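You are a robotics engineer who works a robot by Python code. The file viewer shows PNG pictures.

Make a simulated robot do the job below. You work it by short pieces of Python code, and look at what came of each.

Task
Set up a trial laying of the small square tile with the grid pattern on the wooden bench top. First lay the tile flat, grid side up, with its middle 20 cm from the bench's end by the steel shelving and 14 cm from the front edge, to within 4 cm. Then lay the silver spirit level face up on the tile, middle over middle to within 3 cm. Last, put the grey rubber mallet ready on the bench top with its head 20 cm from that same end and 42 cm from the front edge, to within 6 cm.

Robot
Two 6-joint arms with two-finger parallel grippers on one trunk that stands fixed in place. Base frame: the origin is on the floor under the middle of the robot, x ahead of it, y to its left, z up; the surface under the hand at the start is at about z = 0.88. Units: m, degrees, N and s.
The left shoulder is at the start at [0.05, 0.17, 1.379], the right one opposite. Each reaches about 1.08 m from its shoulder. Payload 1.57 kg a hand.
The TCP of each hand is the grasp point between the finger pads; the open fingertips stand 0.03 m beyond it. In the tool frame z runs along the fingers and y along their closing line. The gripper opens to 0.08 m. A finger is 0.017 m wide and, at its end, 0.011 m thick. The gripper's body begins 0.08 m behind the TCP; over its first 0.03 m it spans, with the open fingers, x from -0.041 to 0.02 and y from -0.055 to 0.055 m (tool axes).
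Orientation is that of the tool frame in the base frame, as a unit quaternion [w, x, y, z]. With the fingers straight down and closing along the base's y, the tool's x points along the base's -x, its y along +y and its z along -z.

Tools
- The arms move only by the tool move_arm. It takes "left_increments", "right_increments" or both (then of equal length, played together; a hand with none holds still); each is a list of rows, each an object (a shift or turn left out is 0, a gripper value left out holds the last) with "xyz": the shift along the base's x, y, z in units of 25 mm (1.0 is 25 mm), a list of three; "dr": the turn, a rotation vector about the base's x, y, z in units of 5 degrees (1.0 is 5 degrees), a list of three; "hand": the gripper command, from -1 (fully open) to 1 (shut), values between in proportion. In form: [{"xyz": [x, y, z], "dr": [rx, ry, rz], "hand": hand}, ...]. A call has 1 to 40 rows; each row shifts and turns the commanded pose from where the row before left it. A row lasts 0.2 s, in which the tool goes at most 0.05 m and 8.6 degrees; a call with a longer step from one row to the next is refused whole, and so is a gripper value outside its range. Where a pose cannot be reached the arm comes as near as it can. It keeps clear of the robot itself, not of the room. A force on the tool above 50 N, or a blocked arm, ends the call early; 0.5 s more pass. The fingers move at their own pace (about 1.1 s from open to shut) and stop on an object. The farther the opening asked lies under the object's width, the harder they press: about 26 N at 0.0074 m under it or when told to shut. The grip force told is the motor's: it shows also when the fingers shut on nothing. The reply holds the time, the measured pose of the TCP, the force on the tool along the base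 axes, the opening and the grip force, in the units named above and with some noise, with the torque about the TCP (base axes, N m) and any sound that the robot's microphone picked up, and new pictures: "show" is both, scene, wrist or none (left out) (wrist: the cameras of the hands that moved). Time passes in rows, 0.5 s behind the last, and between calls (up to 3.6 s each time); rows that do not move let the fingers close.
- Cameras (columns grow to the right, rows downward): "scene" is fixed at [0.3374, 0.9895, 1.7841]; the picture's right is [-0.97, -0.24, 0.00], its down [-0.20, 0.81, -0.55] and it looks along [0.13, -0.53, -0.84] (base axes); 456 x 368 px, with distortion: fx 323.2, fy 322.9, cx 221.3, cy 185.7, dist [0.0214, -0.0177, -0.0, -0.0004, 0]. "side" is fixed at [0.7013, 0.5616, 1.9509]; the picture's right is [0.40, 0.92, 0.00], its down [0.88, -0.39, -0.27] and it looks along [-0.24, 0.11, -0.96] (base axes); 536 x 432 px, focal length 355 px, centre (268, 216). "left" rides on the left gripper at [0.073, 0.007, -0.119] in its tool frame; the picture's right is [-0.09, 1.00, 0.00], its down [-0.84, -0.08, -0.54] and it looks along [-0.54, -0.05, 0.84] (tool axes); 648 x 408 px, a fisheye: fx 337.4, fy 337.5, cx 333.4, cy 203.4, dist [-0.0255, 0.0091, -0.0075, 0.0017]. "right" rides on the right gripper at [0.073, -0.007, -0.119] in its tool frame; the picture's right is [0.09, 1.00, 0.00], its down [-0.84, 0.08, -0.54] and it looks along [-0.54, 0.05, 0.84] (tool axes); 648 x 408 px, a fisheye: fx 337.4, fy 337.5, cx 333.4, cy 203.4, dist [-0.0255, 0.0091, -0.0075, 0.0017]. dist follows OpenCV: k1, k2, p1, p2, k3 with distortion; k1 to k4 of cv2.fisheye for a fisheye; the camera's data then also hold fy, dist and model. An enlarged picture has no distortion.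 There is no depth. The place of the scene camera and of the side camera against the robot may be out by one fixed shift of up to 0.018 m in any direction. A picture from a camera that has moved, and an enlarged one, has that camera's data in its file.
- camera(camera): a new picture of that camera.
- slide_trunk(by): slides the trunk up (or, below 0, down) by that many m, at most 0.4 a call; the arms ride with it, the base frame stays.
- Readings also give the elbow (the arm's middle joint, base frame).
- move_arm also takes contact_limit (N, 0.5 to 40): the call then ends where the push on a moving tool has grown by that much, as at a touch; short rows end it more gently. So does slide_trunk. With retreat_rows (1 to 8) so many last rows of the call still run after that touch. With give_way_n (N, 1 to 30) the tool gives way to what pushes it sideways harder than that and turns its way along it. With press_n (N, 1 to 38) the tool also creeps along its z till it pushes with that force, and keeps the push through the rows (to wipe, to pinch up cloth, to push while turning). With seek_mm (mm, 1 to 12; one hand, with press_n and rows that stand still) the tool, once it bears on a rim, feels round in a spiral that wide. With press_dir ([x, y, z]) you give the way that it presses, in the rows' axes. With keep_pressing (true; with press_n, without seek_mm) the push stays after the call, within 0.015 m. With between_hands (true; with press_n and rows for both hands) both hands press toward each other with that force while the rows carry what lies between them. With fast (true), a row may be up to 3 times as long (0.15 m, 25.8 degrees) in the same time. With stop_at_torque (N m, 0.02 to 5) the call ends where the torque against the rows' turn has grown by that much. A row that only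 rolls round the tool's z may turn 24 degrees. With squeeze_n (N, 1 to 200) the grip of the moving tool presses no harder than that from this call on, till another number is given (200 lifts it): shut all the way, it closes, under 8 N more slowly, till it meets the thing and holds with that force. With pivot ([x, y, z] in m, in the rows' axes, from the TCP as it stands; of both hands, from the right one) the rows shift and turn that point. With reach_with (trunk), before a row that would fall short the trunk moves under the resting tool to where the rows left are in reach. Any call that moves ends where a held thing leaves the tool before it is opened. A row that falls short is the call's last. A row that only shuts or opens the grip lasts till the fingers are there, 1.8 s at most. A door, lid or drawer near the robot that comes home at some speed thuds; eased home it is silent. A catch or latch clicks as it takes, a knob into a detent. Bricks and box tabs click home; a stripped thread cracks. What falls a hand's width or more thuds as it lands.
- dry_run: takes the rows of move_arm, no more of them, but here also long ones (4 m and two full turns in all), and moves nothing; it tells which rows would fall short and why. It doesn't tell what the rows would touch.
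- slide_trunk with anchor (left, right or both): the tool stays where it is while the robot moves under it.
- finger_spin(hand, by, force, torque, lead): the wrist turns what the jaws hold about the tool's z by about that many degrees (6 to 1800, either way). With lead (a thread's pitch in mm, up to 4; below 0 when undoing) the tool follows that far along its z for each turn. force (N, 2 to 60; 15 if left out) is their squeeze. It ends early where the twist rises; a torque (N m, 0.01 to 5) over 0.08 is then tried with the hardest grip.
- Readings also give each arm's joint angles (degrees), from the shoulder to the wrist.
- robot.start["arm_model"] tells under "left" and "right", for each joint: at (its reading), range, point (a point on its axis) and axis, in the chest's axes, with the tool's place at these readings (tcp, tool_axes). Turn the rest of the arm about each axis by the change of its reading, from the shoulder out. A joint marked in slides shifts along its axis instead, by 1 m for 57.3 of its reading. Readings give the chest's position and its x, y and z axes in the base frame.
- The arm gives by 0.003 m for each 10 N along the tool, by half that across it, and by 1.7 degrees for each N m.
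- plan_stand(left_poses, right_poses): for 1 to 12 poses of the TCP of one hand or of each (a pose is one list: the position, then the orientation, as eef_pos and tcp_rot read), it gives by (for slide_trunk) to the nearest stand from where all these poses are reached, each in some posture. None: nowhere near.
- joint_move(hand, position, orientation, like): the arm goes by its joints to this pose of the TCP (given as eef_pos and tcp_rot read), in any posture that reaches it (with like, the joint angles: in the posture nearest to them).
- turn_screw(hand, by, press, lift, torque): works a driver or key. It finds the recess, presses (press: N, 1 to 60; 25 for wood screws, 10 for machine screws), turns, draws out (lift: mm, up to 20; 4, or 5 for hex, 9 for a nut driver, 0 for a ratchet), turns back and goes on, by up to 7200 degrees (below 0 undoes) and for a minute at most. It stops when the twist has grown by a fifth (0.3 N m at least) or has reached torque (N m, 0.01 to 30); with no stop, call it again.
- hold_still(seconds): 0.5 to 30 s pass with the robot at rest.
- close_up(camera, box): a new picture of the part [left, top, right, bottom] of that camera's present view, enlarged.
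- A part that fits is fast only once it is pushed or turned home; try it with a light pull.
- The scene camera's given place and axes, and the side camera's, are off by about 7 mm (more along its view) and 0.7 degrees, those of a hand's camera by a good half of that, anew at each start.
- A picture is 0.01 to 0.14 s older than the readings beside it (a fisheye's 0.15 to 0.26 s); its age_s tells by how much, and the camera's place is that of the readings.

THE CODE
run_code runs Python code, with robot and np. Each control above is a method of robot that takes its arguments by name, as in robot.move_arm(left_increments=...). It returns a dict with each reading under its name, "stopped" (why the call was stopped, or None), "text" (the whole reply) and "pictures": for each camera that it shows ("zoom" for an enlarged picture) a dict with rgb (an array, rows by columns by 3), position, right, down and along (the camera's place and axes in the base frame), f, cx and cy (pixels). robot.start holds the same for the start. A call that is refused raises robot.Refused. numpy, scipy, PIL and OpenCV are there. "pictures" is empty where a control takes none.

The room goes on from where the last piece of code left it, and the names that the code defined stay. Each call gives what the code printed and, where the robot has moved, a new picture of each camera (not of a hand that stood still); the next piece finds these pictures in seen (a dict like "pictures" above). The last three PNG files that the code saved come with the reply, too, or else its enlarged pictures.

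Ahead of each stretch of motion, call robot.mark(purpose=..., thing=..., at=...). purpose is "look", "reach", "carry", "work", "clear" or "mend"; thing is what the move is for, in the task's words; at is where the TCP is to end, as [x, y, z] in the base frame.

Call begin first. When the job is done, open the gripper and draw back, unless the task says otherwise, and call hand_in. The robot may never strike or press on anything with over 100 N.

Request:
begin()

```text
The code runs in /workdir/runs/start0.
time_s: 0.0
left_eef_pos: [0.794, 0.1709, 1.1574]
left_tcp_rot: [0.0, 0.0, 1.0, 0.0]
left_ft_force: [-0.3, -0.6, -0.5]
left_wrist_torque: [0.02, -0.03, -0.03]
left_grip_width: 0.08
left_finger_force: 0.1
left_joint angles: [0.0, 0.0, 9.0, 10.6, 0.0, -90.0, 0.0]
left_elbow: [0.6938, 0.1685, 1.3781]
right_eef_pos: [0.6789, 0.0314, 1.1584]
right_tcp_rot: [0.001, 0.0, 1.0, 0.001]
right_ft_force: [0.1, 0.7, 0.4]
right_wrist_torque: [0.05, 0.01, 0.02]
right_grip_width: 0.08
right_finger_force: 0.0
right_joint angles: [-17.8, 0.0, 6.9, 7.9, 0.0, -90.0, 17.8]
right_elbow: [0.5827, -0.0021, 1.3792]
trunk travel left (down, up): [-0.884, 0.086]
chest position: [0.0012, 0.0001, 1.3788]
chest axes: [[1.0, 0.0, -0.0008], [0.0, 1.0, -0.0003], [0.0008, 0.0003, 1.0]]
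at 0 s; pictures: scene, right, left, side
```

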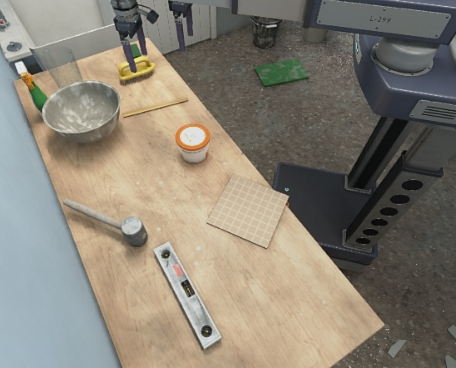

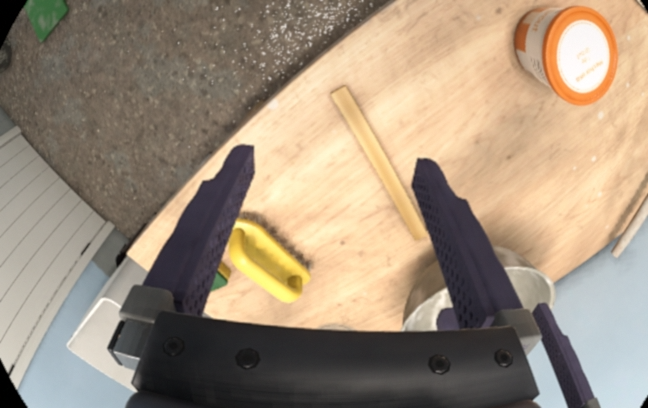

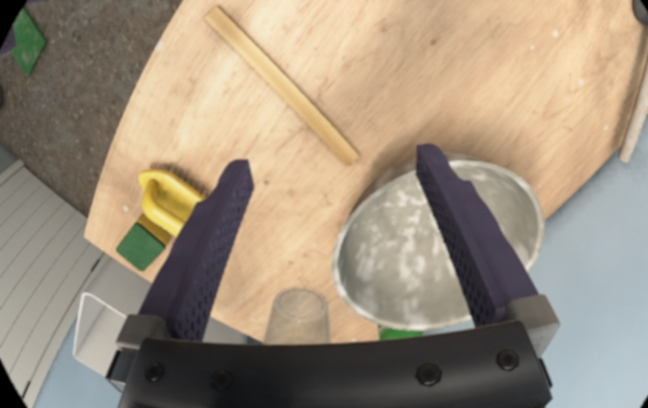

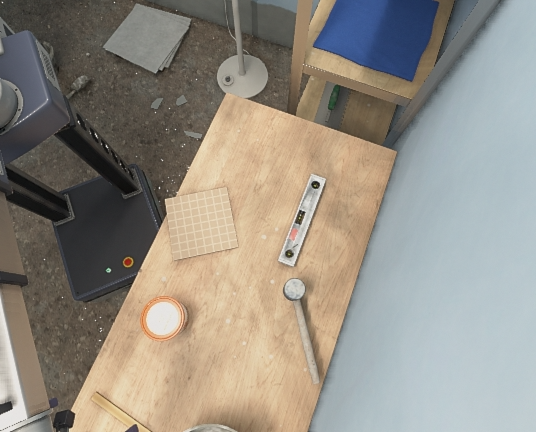

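```python
import numpy as np, cv2, json
from PIL import Image
print(robot.start.keys())
for k,v in robot.start['pictures'].items():
    print(k,{a:(b if a!='rgb' else b.shape) for a,b in v.items()})
print(json.dumps(robot.start['arm_model'],default=lambda o:np.array(o).tolist()))
def save(p,name,s=1):
    im=Image.fromarray(p['rgb'])
    if s!=1: im=im.resize((im.width*s,im.height*s),Image.LANCZOS)
    im.save(name)
save(robot.start['pictures']['scene'],'scene0.png',3)
save(robot.start['pictures']['side'],'side0.png',3)
```

```text
dict_keys(['stopped', 'text', 'time_s', 'left_eef_pos', 'left_tcp_rot', 'left_ft_force', 'left_wrist_torque', 'left_grip_width', 'left_finger_force', 'left_joint angles', 'left_elbow', 'right_eef_pos', 'right_tcp_rot', 'right_ft_force', 'right_wrist_torque', 'right_grip_width', 'right_finger_force', 'right_joint angles', 'right_elbow', 'trunk travel left (down, up)', 'chest position', 'chest axes', 'pictures', 'arm_model'])
scene {'position': array([0.3374, 0.9895, 1.7841]), 'right': array([-0.9716, -0.2368,  0.    ]), 'down': array([-0.1981,  0.8129, -0.5476]), 'along': array([ 0.1297, -0.5321, -0.8367]), 'f': 323.2, 'cx': 221.3, 'cy': 185.7, 'fy': 322.9, 'dist': array([ 0.0214, -0.0177, -0.    , -0.0004,  0.    ]), 'model': 'radial', 'age_s': 0.079, 'rgb': (368, 456, 3)}
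right {'position': array([0.6045, 0.0245, 1.2756]), 'right': array([-9.02e-02,  9.96e-01, -5.00e-04]), 'down': array([0.837 , 0.0761, 0.5419]), 'along': array([ 0.5397,  0.0485, -0.8404]), 'f': 337.4, 'cx': 333.4, 'cy': 203.4, 'fy': 337.5, 'dist': array([-0.0255,  0.0091, -0.0075,  0.0017]), 'model': 'fisheye', 'age_s': 0.187, 'rgb': (408, 648, 3)}
left {'position': array([0.7208, 0.1773, 1.277 ]), 'right': array([ 0.0915,  0.9958, -0.0028]), 'down': array([ 0.8379, -0.0755,  0.5406]), 'along': array([ 0.5381, -0.0518, -0.8413]), 'f': 337.4, 'cx': 333.4, 'cy': 203.4, 'fy': 337.5, 'dist': array([-0.0255,  0.0091, -0.0075,  0.0017]), 'model': 'fisheye', 'age_s': 0.157, 'rgb': (408, 648, 3)}
side {'position': array([0.7013, 0.5616, 1.9509]), 'right': array([0.4002, 0.9164, 0.    ]), 'down': array([ 0.8835, -0.3859, -0.2657]), 'along': array([-0.2435,  0.1063, -0.9641]), 'f': 355.4, 'cx': 268.0, 'cy': 216.0, 'age_s': 0.126, 'rgb': (432, 536, 3)}
{"left": {"at": [0.0, 0.0, 8.99, 10.64, 0.0, -90.0, 0.0], "range": [[-107.0, 107.0], [0.0, 0.0], [0.0, 14.0], [0.0, 14.0], [-164.0, 164.0], [-115.0, 115.0], [-172.0, 172.0]], "point": [[0.049, 0.1696, -0.1092], [0.0489, 0.1696, 0.0008], [0.4858, 0.1696, 0.0011], [0.6915, 0.1696, 0.0013], [0.6915, 0.1696, 0.0013], [0.7915, 0.1696, 0.0013], [0.7916, 0.1696, -0.0637]], "axis": [[-0.0008, -0.0003, 1.0], [0.0, 0.0, 0.0], [1.0, 0.0, 0.0008], [1.0, 0.0, 0.0008], [-1.0, 0.0, -0.0008], [0.0, -1.0, -0.0003], [-0.0007, -0.0003, 1.0]], "slides": [false, false, true, true, false, false, false], "tcp": [0.7917, 0.1697, -0.2187], "tool_axes": [[-1.0, 0.0, -0.0007], [0.0, 1.0, 0.0003], [0.0007, 0.0003, -1.0]]}, "right": {"at": [-17.78, 0.0, 6.88, 7.94, 0.0, -90.0, 17.78], "range": [[-107.0, 107.0], [0.0, 0.0], [0.0, 14.0], [0.0, 14.0], [-164.0, 164.0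], [-115.0, 115.0], [-172.0, 172.0]], "point": [[0.049, -0.1704, -0.1093], [0.0489, -0.1704, 0.0007], [0.4299, -0.0482, 0.001], [0.581, 0.0003, 0.0011], [0.581, 0.0003, 0.0011], [0.6762, 0.0308, 0.0012], [0.6763, 0.0308, -0.0638]], "axis": [[0.0008, 0.0003, -1.0], [0.0, 0.0, 0.0], [0.9522, 0.3054, 0.0008], [0.9522, 0.3054, 0.0008], [0.9522, 0.3054, 0.0008], [0.3054, -0.9522, 0.0], [0.0008, 0.0002, -1.0]], "slides": [false, false, true, true, false, false, false], "tcp": [0.6764, 0.0308, -0.2188], "tool_axes": [[-1.0, 0.0, -0.0008], [0.0, 1.0, 0.0002], [0.0008, 0.0002, -1.0]]}}
at 0 s; pictures: scene0.png, side0.png
```

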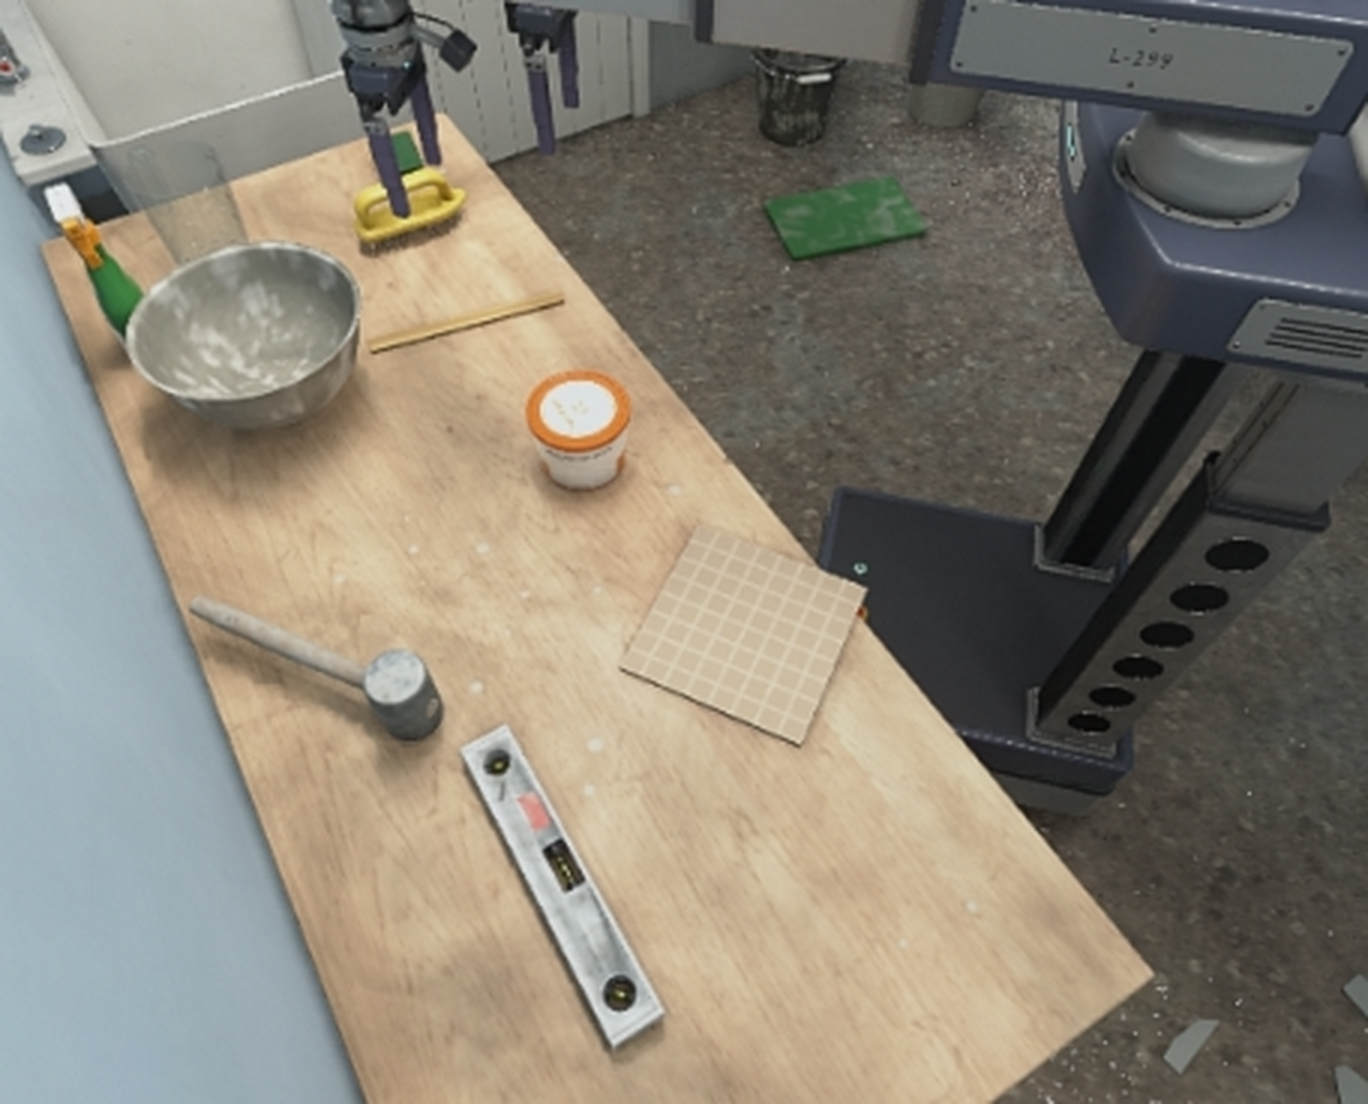

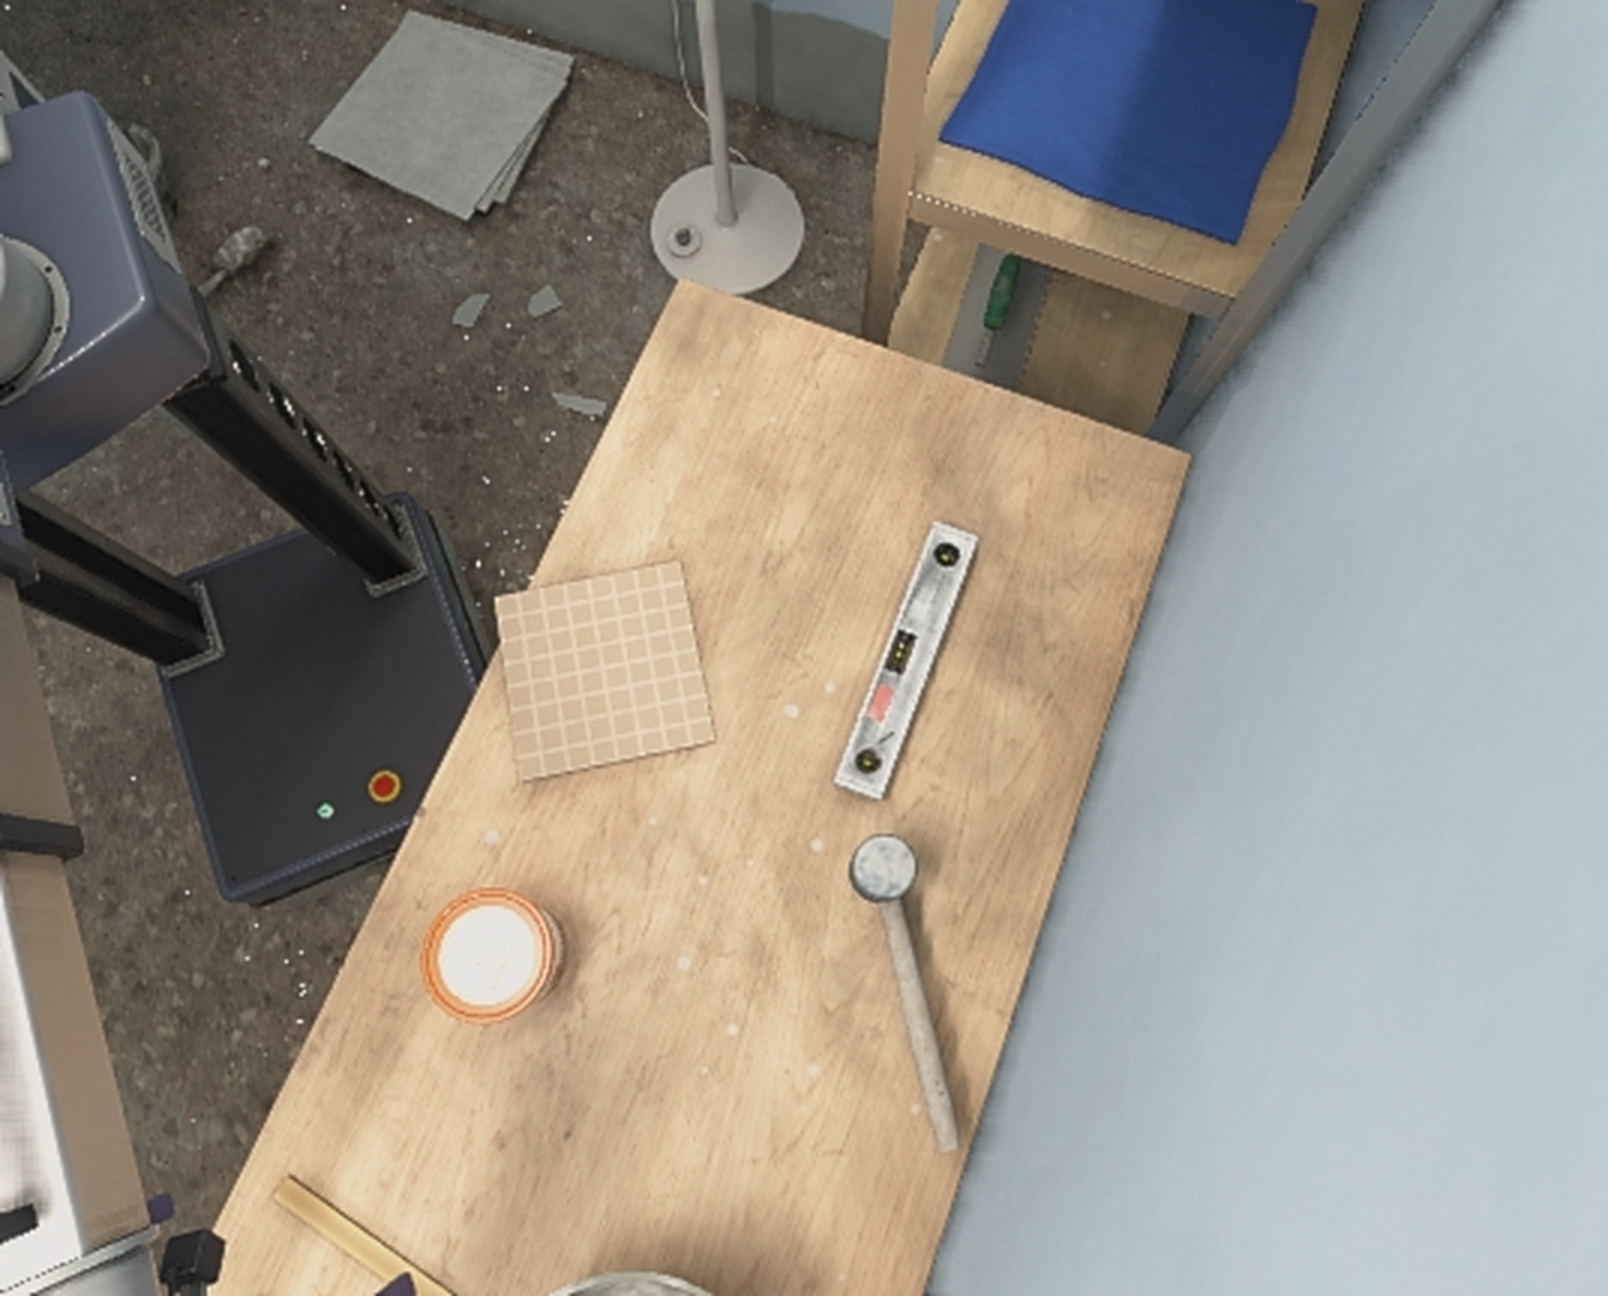

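```python
Z={}
def cu(cam,box,name):
    r=robot.close_up(camera=cam,box=box)
    p=r['pictures']['zoom']; Z[name]=p
    Image.fromarray(p['rgb']).save(name+'.png')
    print(name,{a:(b if a!='rgb' else b.shape) for a,b in p.items()})
    return p
cu('scene',[195,165,300,255],'sc_tile')
cu('side',[150,175,255,270],'sd_tile')
cu('scene',[50,185,160,265],'sc_mallet')
```

```text
sc_tile {'position': array([0.3374, 0.9895, 1.7841]), 'right': array([-0.9716, -0.2368,  0.    ]), 'down': array([-0.1981,  0.8129, -0.5476]), 'along': array([ 0.1297, -0.5321, -0.8367]), 'f': 1337.3, 'cx': 119.6, 'cy': 85.6, 'age_s': 0.079, 'rgb': (373, 456, 3)}
sd_tile {'position': array([0.7013, 0.5616, 1.9509]), 'right': array([0.4002, 0.9164, 0.    ]), 'down': array([ 0.8835, -0.3859, -0.2657]), 'along': array([-0.2435,  0.1063, -0.9641]), 'f': 1616.0, 'cx': 565.9, 'cy': 186.4, 'age_s': 0.126, 'rgb': (432, 536, 3)}
sc_mallet {'position': array([0.3374, 0.9895, 1.7841]), 'right': array([-0.9716, -0.2368,  0.    ]), 'down': array([-0.1981,  0.8129, -0.5476]), 'along': array([ 0.1297, -0.5321, -0.8367]), 'f': 1349.1, 'cx': 711.0, 'cy': 22.3, 'age_s': 0.079, 'rgb': (373, 456, 3)}
at 0 s; pictures: sc_tile.png, sd_tile.png, sc_mallet.png
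```

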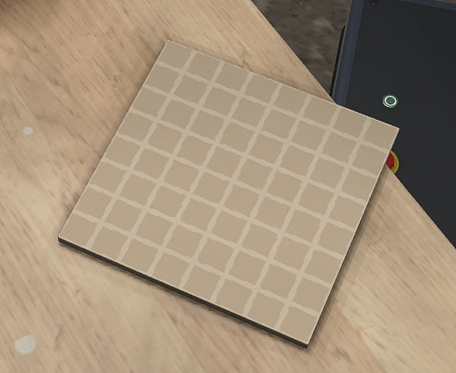

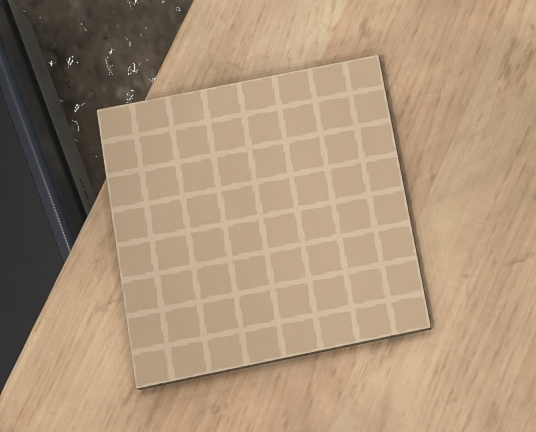

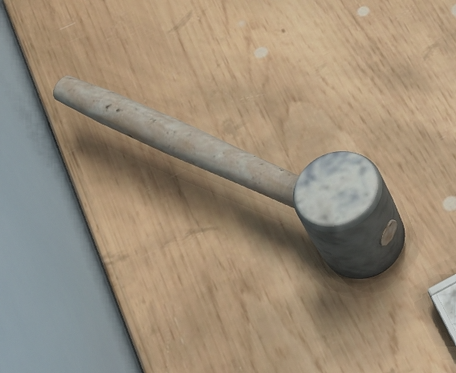

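```python
cu('side',[260,265,350,395],'sd_mallet')
cu('side',[255,165,350,275],'sd_level')
cu('scene',[135,235,245,355],'sc_level')
```

```text
sd_mallet {'position': array([0.7013, 0.5616, 1.9509]), 'right': array([0.4002, 0.9164, 0.    ]), 'down': array([ 0.8835, -0.3859, -0.2657]), 'along': array([-0.2435,  0.1063, -0.9641]), 'f': 1180.9, 'cx': 145.0, 'cy': -162.8, 'age_s': 0.126, 'rgb': (432, 536, 3)}
sd_level {'position': array([0.7013, 0.5616, 1.9509]), 'right': array([0.4002, 0.9164, 0.    ]), 'down': array([ 0.8835, -0.3859, -0.2657]), 'along': array([-0.2435,  0.1063, -0.9641]), 'f': 1395.6, 'cx': 132.5, 'cy': 200.3, 'age_s': 0.126, 'rgb': (432, 536, 3)}
sc_level {'position': array([0.3374, 0.9895, 1.7841]), 'right': array([-0.9716, -0.2368,  0.    ]), 'down': array([-0.1981,  0.8129, -0.5476]), 'along': array([ 0.1297, -0.5321, -0.8367]), 'f': 1008.1, 'cx': 325.3, 'cy': -153.8, 'age_s': 0.079, 'rgb': (373, 456, 3)}
at 0 s; pictures: sd_mallet.png, sd_level.png, sc_level.png
```

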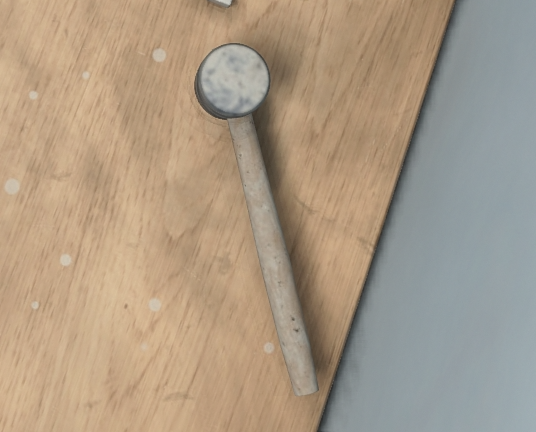

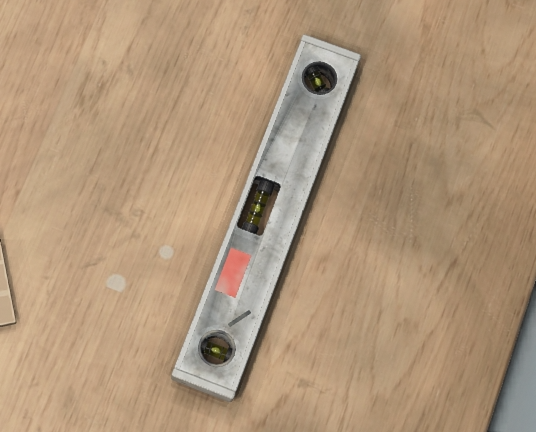

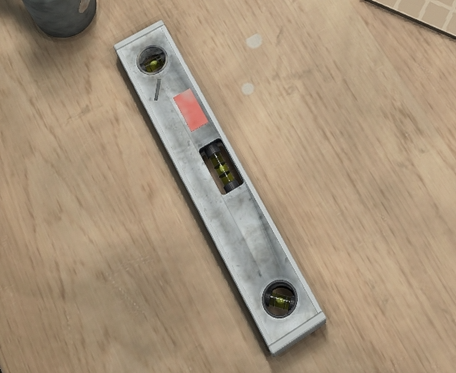

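```python
cu('side',[190,70,290,150],'sd_c1')
cu('side',[340,110,440,190],'sd_c2')
cu('scene',[320,285,420,365],'sc_c1')
```

```text
sd_c1 {'position': array([0.7013, 0.5616, 1.9509]), 'right': array([0.4002, 0.9164, 0.    ]), 'down': array([ 0.8835, -0.3859, -0.2657]), 'along': array([-0.2435,  0.1063, -0.9641]), 'f': 1904.8, 'cx': 418.1, 'cy': 784.2, 'age_s': 0.126, 'rgb': (432, 536, 3)}
sd_c2 {'position': array([0.7013, 0.5616, 1.9509]), 'right': array([0.4002, 0.9164, 0.    ]), 'down': array([ 0.8835, -0.3859, -0.2657]), 'along': array([-0.2435,  0.1063, -0.9641]), 'f': 1904.8, 'cx': -385.9, 'cy': 569.8, 'age_s': 0.126, 'rgb': (432, 536, 3)}
sc_c1 {'position': array([0.3374, 0.9895, 1.7841]), 'right': array([-0.9716, -0.2368,  0.    ]), 'down': array([-0.1981,  0.8129, -0.5476]), 'along': array([ 0.1297, -0.5321, -0.8367]), 'f': 1482.9, 'cx': -450.8, 'cy': -450.0, 'age_s': 0.079, 'rgb': (373, 456, 3)}
at 0 s; pictures: sd_c1.png, sd_c2.png, sc_c1.png
```

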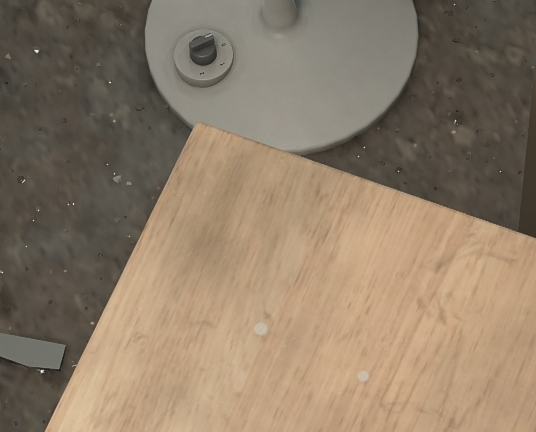

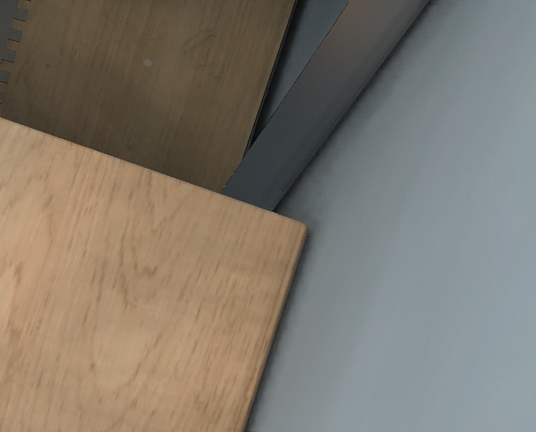

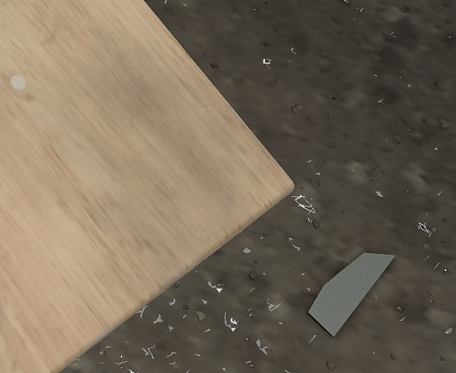

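```python
S0=robot.start['pictures']
def ray(p,u,v):
    fx=p['f']; fy=p.get('fy',fx)
    K=np.array([[fx,0,p['cx']],[0,fy,p['cy']],[0,0,1.]])
    m=p.get('model')
    pt=np.array([[[u,v]]],float)
    if m=='fisheye':
        xd=(u-p['cx'])/fx; yd=(v-p['cy'])/fy; rd=np.hypot(xd,yd); k=p['dist']; th=rd
        for _ in range(30):
            th=rd/(1+k[0]*th**2+k[1]*th**4+k[2]*th**6+k[3]*th**8)
        d=np.array([xd/max(rd,1e-9)*np.sin(th),yd/max(rd,1e-9)*np.sin(th),np.cos(th)])
    elif m=='radial':
        x,y=cv2.undistortPoints(pt,K,np.array(p['dist']))[0,0]; d=np.array([x,y,1])
    else: d=np.array([(u-p['cx'])/fx,(v-p['cy'])/fy,1])
    d=d[0]*p['right']+d[1]*p['down']+d[2]*p['along']
    return np.array(p['position'],float),d/np.linalg.norm(d)
def proj(p,X):
    d=np.array(X,float)-p['position']; c=np.array([d@p['right'],d@p['down'],d@p['along']])
    fx=p['f']; fy=p.get('fy',fx); m=p.get('model')
    if m=='fisheye':
        r=np.hypot(c[0],c[1]); th=np.arctan2(r,c[2]); k=p['dist']
        rd=th*(1+k[0]*th**2+k[1]*th**4+k[2]*th**6+k[3]*th**8); x,y=c[0]/r*rd,c[1]/r*rd
    elif m=='radial':
        x,y=c[0]/c[2],c[1]/c[2]; k=p['dist']; r2=x*x+y*y; s=1+k[0]*r2+k[1]*r2*r2+k[4]*r2**3
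        x,y=x*s+2*k[2]*x*y+k[3]*(r2+2*x*x), y*s+k[2]*(r2+2*y*y)+2*k[3]*x*y
    else: x,y=c[0]/c[2],c[1]/c[2]
    return np.array([p['cx']+fx*x,p['cy']+fy*y])
def onz(p,u,v,z):
    o,d=ray(p,u,v); return o+d*(z-o[2])/d[2]
def tri(*obs):
    A=np.zeros((3,3));b=np.zeros(3);R=[]
    for p,u,v in obs:
        o,d=ray(p,u,v);M=np.eye(3)-np.outer(d,d);A+=M;b+=M@o;R.append((o,M))
    X=np.linalg.solve(A,b)
    return X,[round(float(np.linalg.norm(M@(X-o))),4) for o,M in R]
np.set_printoptions(precision=4,suppress=True)
pairs={
'tile_over':(('sc_tile',399,128.5),('sd_tile',97.5,109)),
'tile_b':(('sc_tile',307,344),('sd_tile',378,55.5)),
'tile_c':(('sc_tile',58,237),('sd_tile',430,327)),
'tile_d':(('sc_tile',167,40.5),('sd_tile',137,387.5)),
'corner':(('sc_c1',295,186),('sd_c1',198,122)),
'spot1':(('sc_level',254,41),('sd_level',116,283)),
'spot2':(('sc_level',248,89),('sd_level',166,252)),
'spot3':(('sc_c1',17,82),('sd_c1',261,329)),
'spot4':(('sc_mallet',261,52),('sd_mallet',155,304)),
'spot5':(('sc_mallet',363,11),('sd_mallet',66,260)),
'headtop':(('sc_mallet',336,188),('sd_mallet',234,79)),
'hend':(('sc_mallet',60,88),('sd_mallet',306,393)),
'lv_a':(('sc_level',114,46),('sd_level',234,397)),
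'lv_b':(('sc_level',161,20),('sd_level',171,375)),
'lv_c':(('sc_level',325,317),('sd_level',304,35)),
'lv_d':(('sc_level',271,351),('sd_level',360,55)),
}
T={}
for k,v in pairs.items():
    X,e=tri(*[(Z[a],u,w) for a,u,w in v]); T[k]=X; print(k,X,e)
```

```text
tile_over [0.2527 0.4046 0.8861] [0.0012, 0.0012]
tile_b [0.2931 0.5978 0.8826] [0.0019, 0.0019]
tile_c [0.4874 0.5586 0.8856] [0.0027, 0.0027]
tile_d [0.4475 0.3657 0.8877] [0.0022, 0.0022]
corner [-0.0441  0.7295  0.8627] [0.0002, 0.0002]
spot1 [0.4891 0.643  0.8777] [0.003, 0.003]
spot2 [0.4818 0.6893 0.8763] [0.0031, 0.0031]
spot3 [0.117  0.7098 0.8696] [0.0012, 0.0012]
spot4 [0.8126 0.5251 0.8822] [0.003, 0.003]
spot5 [0.7498 0.4693 0.8812] [0.0027, 0.0027]
headtop [0.6728 0.6569 0.9696] [0.0037, 0.0037]
hend [0.9179 0.6114 0.9275] [0.0046, 0.0046]
lv_a [0.6095 0.6877 0.9023] [0.003, 0.003]
lv_b [0.5757 0.6517 0.9002] [0.0036, 0.0036]
lv_c [0.3654 0.8633 0.8949] [0.0033, 0.0033]
lv_d [0.4004 0.8972 0.8974] [0.0041, 0.0041]
at 0 s; pictures: none, as the robot has not moved
```

```python
def projN(p,X):
    d=X-p['position']; c=np.stack([d@p['right'],d@p['down'],d@p['along']],-1)
    fx=p['f']; fy=p.get('fy',fx); m=p.get('model')
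    if m=='fisheye':
        r=np.hypot(c[...,0],c[...,1])+1e-12; th=np.arctan2(r,c[...,2]); k=p['dist']
        rd=th*(1+k[0]*th**2+k[1]*th**4+k[2]*th**6+k[3]*th**8); x,y=c[...,0]/r*rd,c[...,1]/r*rd
    elif m=='radial':
        x,y=c[...,0]/c[...,2],c[...,1]/c[...,2]; k=p['dist']; r2=np.minimum(x*x+y*y,2); s=1+k[0]*r2+k[1]*r2*r2+k[4]*r2**3
        x,y=x*s+2*k[2]*x*y+k[3]*(r2+2*x*x), y*s+k[2]*(r2+2*y*y)+2*k[3]*x*y
    else: x,y=c[...,0]/c[...,2],c[...,1]/c[...,2]
    return np.stack([p['cx']+fx*x,p['cy']+fy*y],-1)
def ortho(p,x0,x1,y0,y1,z,res=0.001):
    xs=np.arange(x0,x1,res); ys=np.arange(y1,y0,-res)
    XX,YY=np.meshgrid(xs,ys); P=np.stack([XX,YY,np.full_like(XX,z)],-1)
    uv=projN(p,P).astype(np.float32)-0.5
    return cv2.remap(p['rgb'],uv[...,0],uv[...,1],cv2.INTER_CUBIC)
ims=[ortho(S0[k],0.3,1.2,-0.3,0.7,0.88,0.00125) for k in ['scene','side','left','right']]
Image.fromarray(np.vstack([np.hstack(ims[:2]),np.hstack(ims[2:])])).save('o.png')
print(robot.dry_run(left_increments=[{'xyz':[-12,8,0]},{'xyz':[0,0,-1]},{'xyz':[0,0,-1]},{'xyz':[0,0,-1]},{'xyz':[0,0,-1]},{'xyz':[0,0,-5]}])['text'])
print(robot.plan_stand(left_poses=[[0.46,0.35,0.912,0,0,1,0],[0.25,0.61,0.912,0,0,1,0]])['text'])
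```

```text
left hand would fall short: row 2, 3, 4, 5, 6 (row 2: the arm can't take that pose from this posture; short by 0.025 m and 0.0 degrees; no clear posture reaches the last pose from here; with reach_with the robot looks for a place from which the rows are in reach)
by: None
at 0 s; pictures: scene, side, o.png
```

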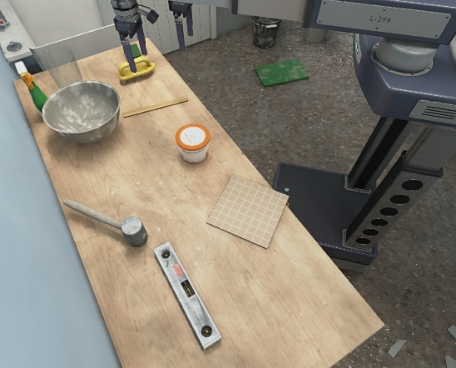

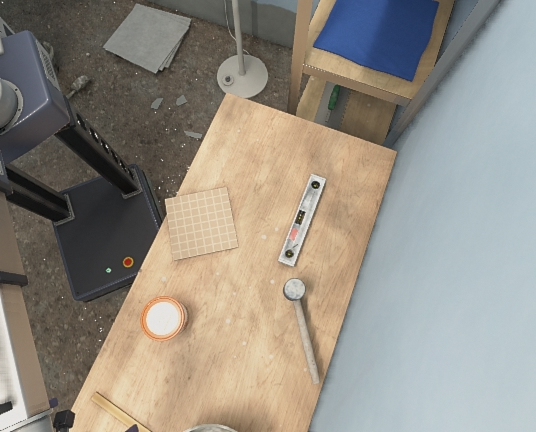

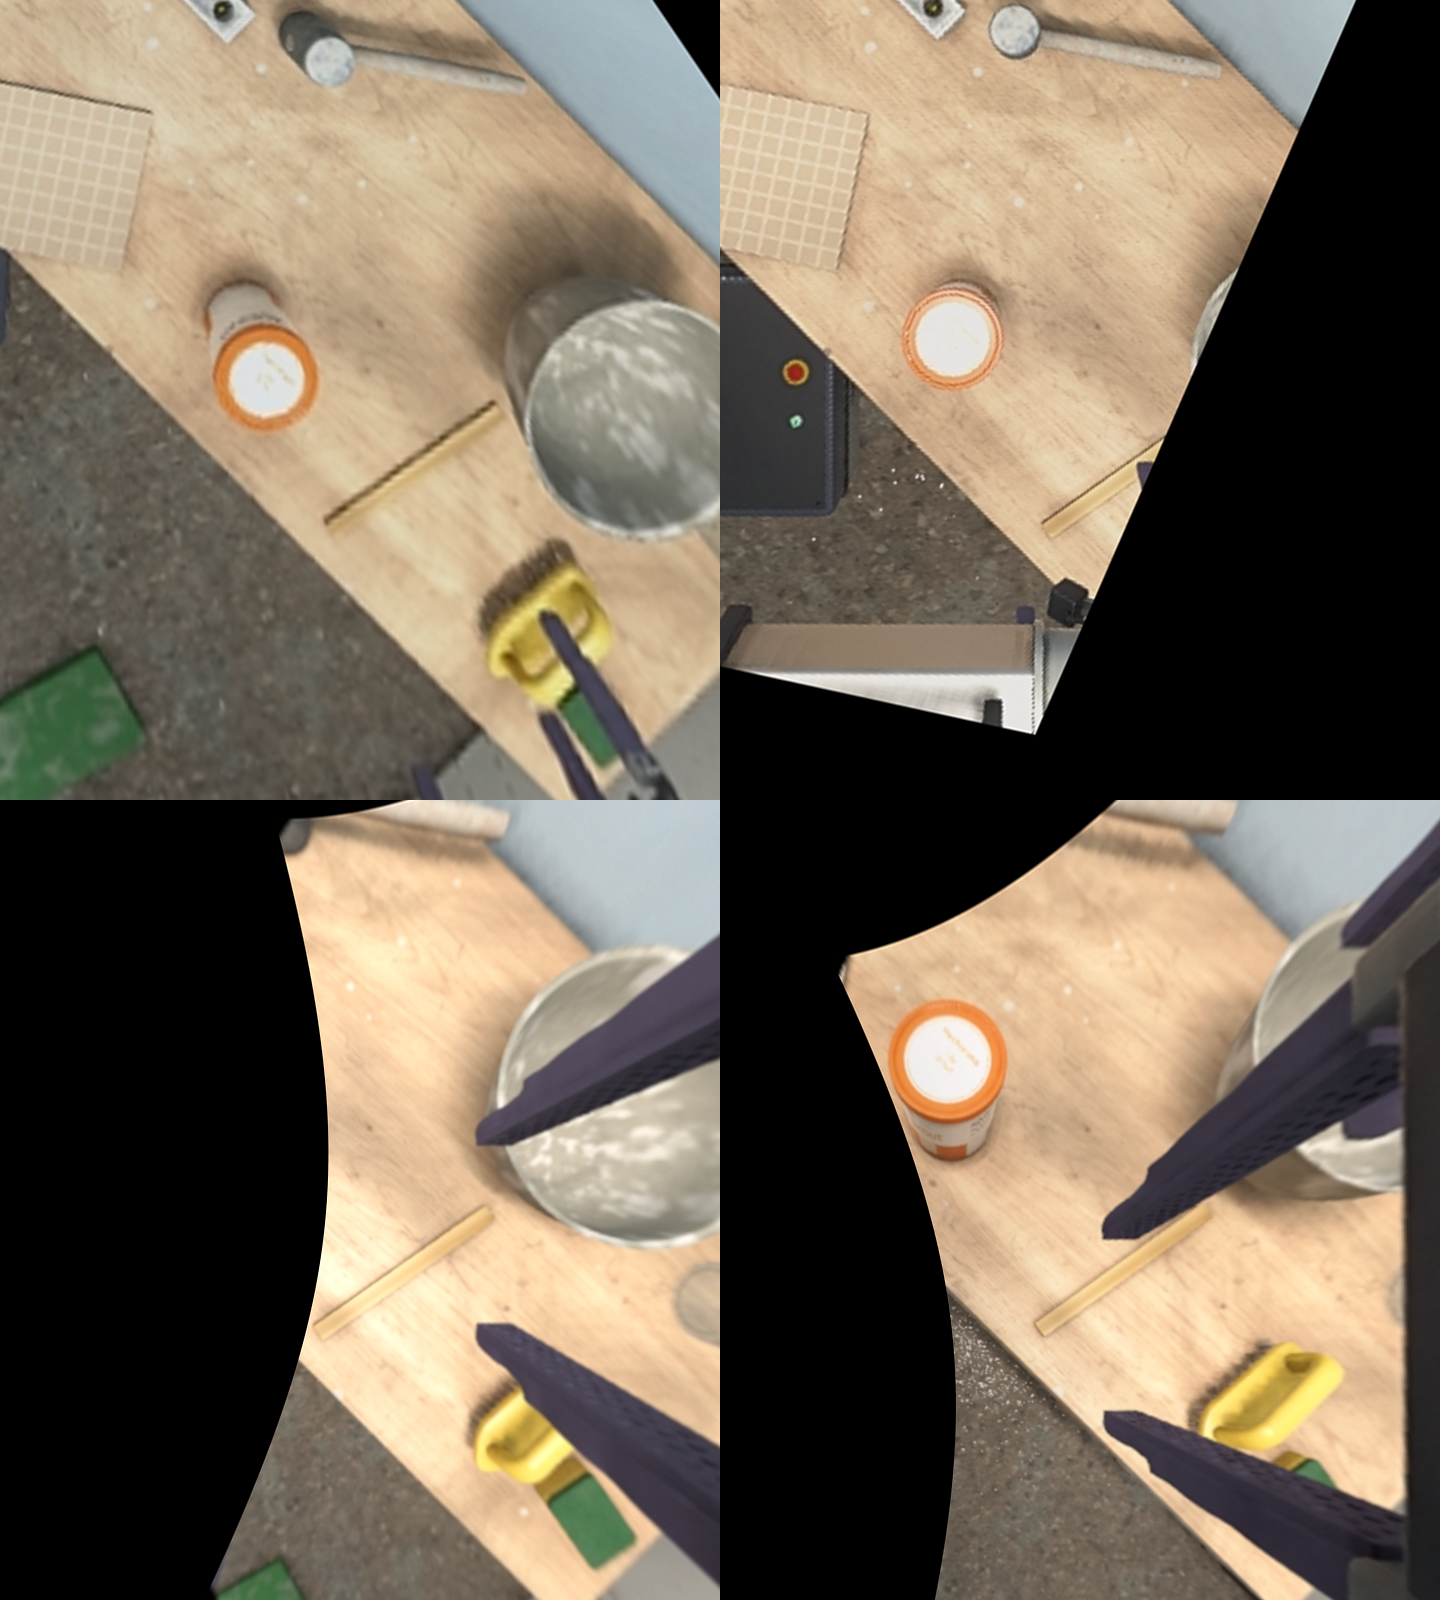

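```python
from scipy.spatial.transform import Rotation as Rot
print('tub top',tri((S0['scene'],578/3,409/3),(S0['side'],488/3,955/3),(S0['right'],585,56)))
for z in [0.905,0.91,0.9125,0.92,0.9325,0.9574,1.0,1.1574]:
    print(z,robot.plan_stand(left_poses=[[0.46,0.35,z,0,0,1,0]])['text'],robot.plan_stand(left_poses=[[0.49,0.775,z,0,0,1,0]])['text'])
print(robot.dry_run(left_increments=[{'xyz':[-13,7,0],'dr':[0,0,7]},{'xyz':[-4,5,0]},{'xyz':[-4,5,0]}],right_increments=[{'xyz':[-7,-3,0]},{},{}])['text'])
print(robot.dry_run(left_increments=[{'xyz':[-13,7,0],'dr':[0,0,-11]},{'xyz':[-4,5,0]},{'xyz':[-4,5,0]}],right_increments=[{'xyz':[-7,-3,0]},{},{}])['text'])
cu('scene',[95,0,205,85],'sc_hand')
cu('scene',[150,105,240,180],'sc_tub')
```

```text
tub top (array([0.5968, 0.3002, 0.9675]), [0.0071, 0.0027, 0.0097])
0.905 by: None by: None
0.91 by: None by: None
0.9125 by: None by: None
0.92 by: None by: None
0.9325 by: None by: None
0.9574 by: None by: None
1.0 by: None by: None
1.1574 by: None by: None
every row is in reach
every row is in reach
sc_hand {'position': array([0.3374, 0.9895, 1.7841]), 'right': array([-0.9716, -0.2368,  0.    ]), 'down': array([-0.1981,  0.8129, -0.5476]), 'along': array([ 0.1297, -0.5321, -0.8367]), 'f': 1345.0, 'cx': 523.1, 'cy': 779.5, 'age_s': 0.079, 'rgb': (373, 456, 3)}
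sc_tub {'position': array([0.3374, 0.9895, 1.7841]), 'right': array([-0.9716, -0.2368,  0.    ]), 'down': array([-0.1981,  0.8129, -0.5476]), 'along': array([ 0.1297, -0.5321, -0.8367]), 'f': 1606.3, 'cx': 358.4, 'cy': 400.8, 'age_s': 0.079, 'rgb': (373, 456, 3)}
at 0 s; pictures: scene, side, sc_hand.png, sc_tub.png
```

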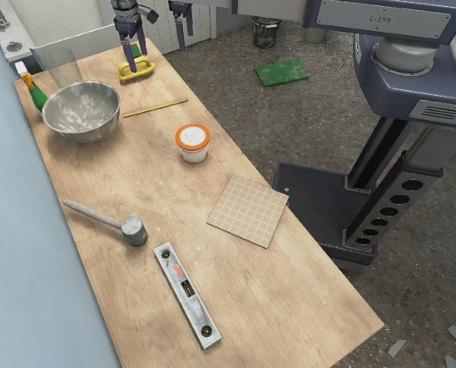

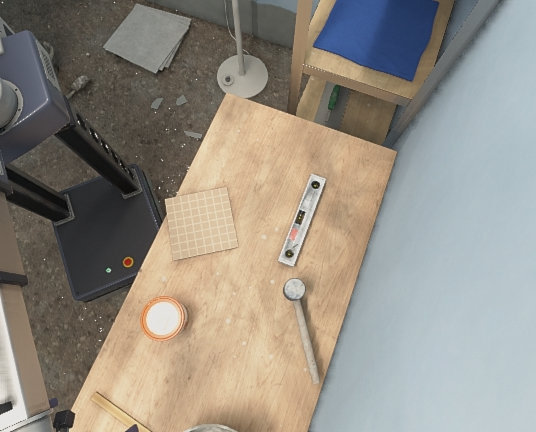

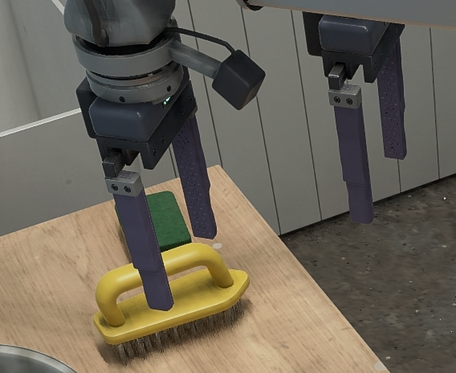

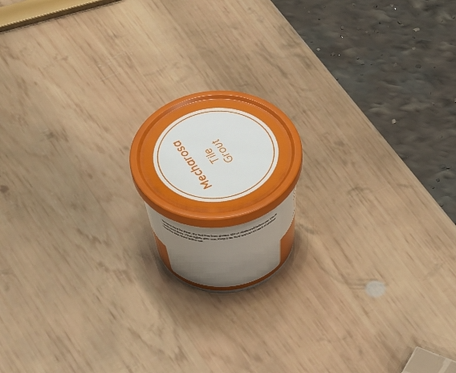

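```python
from scipy.optimize import least_squares
# small bundle adjustment: camera pose corrections with priors, table points on one level plane
def adj(p,c):
    R=Rot.from_rotvec(c[3:6]).as_matrix(); q=dict(p)
    q['position']=np.array(p['position'])+c[:3]
    for k in ['right','down','along']: q[k]=R@np.array(p[k])
    return q
def from_ortho(cam,u,v):
    X=np.array([0.3+u*0.00125,0.7-v*0.00125,0.88]); return (cam,S0[cam],*proj(S0[cam],X))
def zz(a,u,v): return ('scene' if a.startswith('sc') else 'side',Z[a],u,v)
OBS=[] # (height over the bench or None, observations)
for k in ['corner','spot1','spot2','spot3','spot4','spot5']:
    OBS.append([k,0.0,[zz(*o) for o in pairs[k]]])
OBS[4][2].append(from_ortho('left',402,941-800))
OBS[5][2]+= [from_ortho('left',350,987-800),from_ortho('right',1068-720,990-800)]
OBS.append(['s6',0.0,[from_ortho('scene',302,200),from_ortho('side',1019-720,202),from_ortho('right',1008-720,1006-800)]])
OBS.append(['s7',0.0,[from_ortho('scene',380,323),from_ortho('side',1094-720,326),from_ortho('left',368,1128-800)]])
OBS.append(['s8',0.0,[zz('sc_tub',375,289),from_ortho('side',869-720,307)]])
OBS.append(['stick0',0.006,[from_ortho('scene',328,528),from_ortho('side',1046-720,529),from_ortho('left',318,1333-800),from_ortho('right',1039-720,1329-800)]])
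OBS.append(['stick1',0.006,[from_ortho('scene',498,411),from_ortho('left',490,1213-800)]])
for k in ['tile_over','tile_b','tile_c','tile_d']: OBS.append([k,0.007,[zz(*o) for o in pairs[k]]])
for k in ['headtop','hend','lv_a','lv_b','lv_c','lv_d']: OBS.append([k,None,[zz(*o) for o in pairs[k]]])
OBS.append(['tub',None,[zz('sc_tub',215.5,152),('side',S0['side'],488/3,955/3),('right',S0['right'],585,56)]])
cams=['scene','side','left','right']
def unpack(x):
    C={k:x[6*i:6*i+6].copy() for i,k in enumerate(cams)}; sh=x[24:27]
    for k in ['scene','side']: C[k][:3]+=sh
    return C,x[27],x[28:].reshape(-1,3)
def res(x):
    C,zt,P=unpack(x); r=[]
    for i,k in enumerate(cams):
        s=(0.005,np.radians(.45)) if i<2 else (0.0025,np.radians(.25))
        r+=list(x[6*i:6*i+3]/s[0])+list(x[6*i+3:6*i+6]/s[1])
    r+=list(x[24:27]/0.008); r.append((zt-0.88)/0.005)
    for (k,h,ob),X in zip(OBS,P):
        if h is not None: r.append((X[2]-zt-h)/0.001)
        for cam,p,u,v in ob:
            o,d=ray(adj(p,C[cam]),u,v); e=(X-o)-d*((X-o)@d)
            r+=list(e/(0.001 if p['f']>800 else 0.002))
    return np.array(r)
x0=np.r_[np.zeros(27),0.88,np.array([tri(*[o[1:] for o in ob])[0] for k,h,ob in OBS]).ravel()]
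sol=least_squares(res,x0); C,zt,P=unpack(sol.x)
print('cost',sol.cost,len(sol.fun),'zt',zt)
for k in cams: print(k,C[k][:3],np.degrees(C[k][3:]))
W={k:X for (k,h,ob),X in zip(OBS,P)}
for k in W: print(k,W[k])
sd=lambda n:adj(Z[n],C['side']); sc=lambda n:adj(Z[n],C['scene'])
c1=onz(sd('sd_c1'),198,122,zt); c2=onz(sd('sd_c2'),308,224,zt); f1=onz(sd('sd_tile'),0,396,zt); f2=onz(adj(S0['side'],C['side']),215/3,1225/3,zt)
print(c1,c2,f1,f2,'depth',np.linalg.norm(c2-c1))
for a in [c2,f1,f2]: print(np.degrees(np.arctan2(*(a-c1)[1::-1])))
```

```text
cost 10.166879533113281 199 zt 0.8828778271318009
scene [-0.0137 -0.0076 -0.007 ] [-0.2914 -0.0664  0.1055]
side [-0.0052 -0.0076  0.0036] [0.1823 0.2217 0.0023]
left [-0.0003  0.0004 -0.0017] [-0.018   0.0473 -0.0594]
right [0.001  0.0002 0.0012] [ 0.1033 -0.0608 -0.1784]
corner [-0.0451  0.7237  0.8826]
spot1 [0.4776 0.6369 0.8829]
spot2 [0.4702 0.6832 0.8828]
spot3 [0.1104 0.7039 0.883 ]
spot4 [0.8009 0.5186 0.883 ]
spot5 [0.7379 0.463  0.8828]
s6 [0.6634 0.4428 0.8828]
s7 [0.7593 0.289  0.8829]
s8 [0.4762 0.3126 0.8827]
stick0 [0.6973 0.0384 0.8888]
stick1 [0.9056 0.1839 0.8888]
tile_over [0.2424 0.3993 0.8902]
tile_b [0.2831 0.5924 0.89  ]
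tile_c [0.4759 0.5528 0.8899]
tile_d [0.4364 0.3598 0.8901]
headtop [0.661  0.6504 0.9703]
hend [0.9065 0.6046 0.9268]
lv_a [0.5974 0.6813 0.9054]
lv_b [0.5638 0.6454 0.9036]
lv_c [0.3549 0.8558 0.905 ]
lv_d [0.3894 0.8893 0.9071]
tub [0.5905 0.2953 0.9742]
[-0.0441  0.7234  0.8829] [0.389  1.1561 0.8829] [0.4031 0.2733 0.8829] [ 0.705  -0.0304  0.8829] depth 0.6123047288035888
44.97048431850966
-45.173267589306754
-45.1728021724432
at 0 s; pictures: none, as the robot has not moved
```

```python
cu('side',[280,0,520,170],'sd_shelf')
cu('scene',[0,0,150,110],'sc_far')
cu('left',[0,200,330,408],'l_far')
```

```text
sd_shelf {'position': array([0.7013, 0.5616, 1.9509]), 'right': array([0.4002, 0.9164, 0.    ]), 'down': array([ 0.8835, -0.3859, -0.2657]), 'along': array([-0.2435,  0.1063, -0.9641]), 'f': 793.6, 'cx': -26.8, 'cy': 482.4, 'age_s': 0.126, 'rgb': (432, 536, 3)}
sc_far {'position': array([0.3374, 0.9895, 1.7841]), 'right': array([-0.9716, -0.2368,  0.    ]), 'down': array([-0.1981,  0.8129, -0.5476]), 'along': array([ 0.1297, -0.5321, -0.8367]), 'f': 989.2, 'cx': 672.6, 'cy': 584.1, 'age_s': 0.079, 'rgb': (373, 456, 3)}
l_far {'position': array([0.7208, 0.1773, 1.277 ]), 'right': array([ 0.0915,  0.9958, -0.0028]), 'down': array([ 0.8379, -0.0755,  0.5406]), 'along': array([ 0.5381, -0.0518, -0.8413]), 'f': 299.9, 'cx': 643.0, 'cy': 4.6, 'age_s': 0.157, 'rgb': (648, 648, 3)}
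at 0 s; pictures: sd_shelf.png, sc_far.png, l_far.png
```

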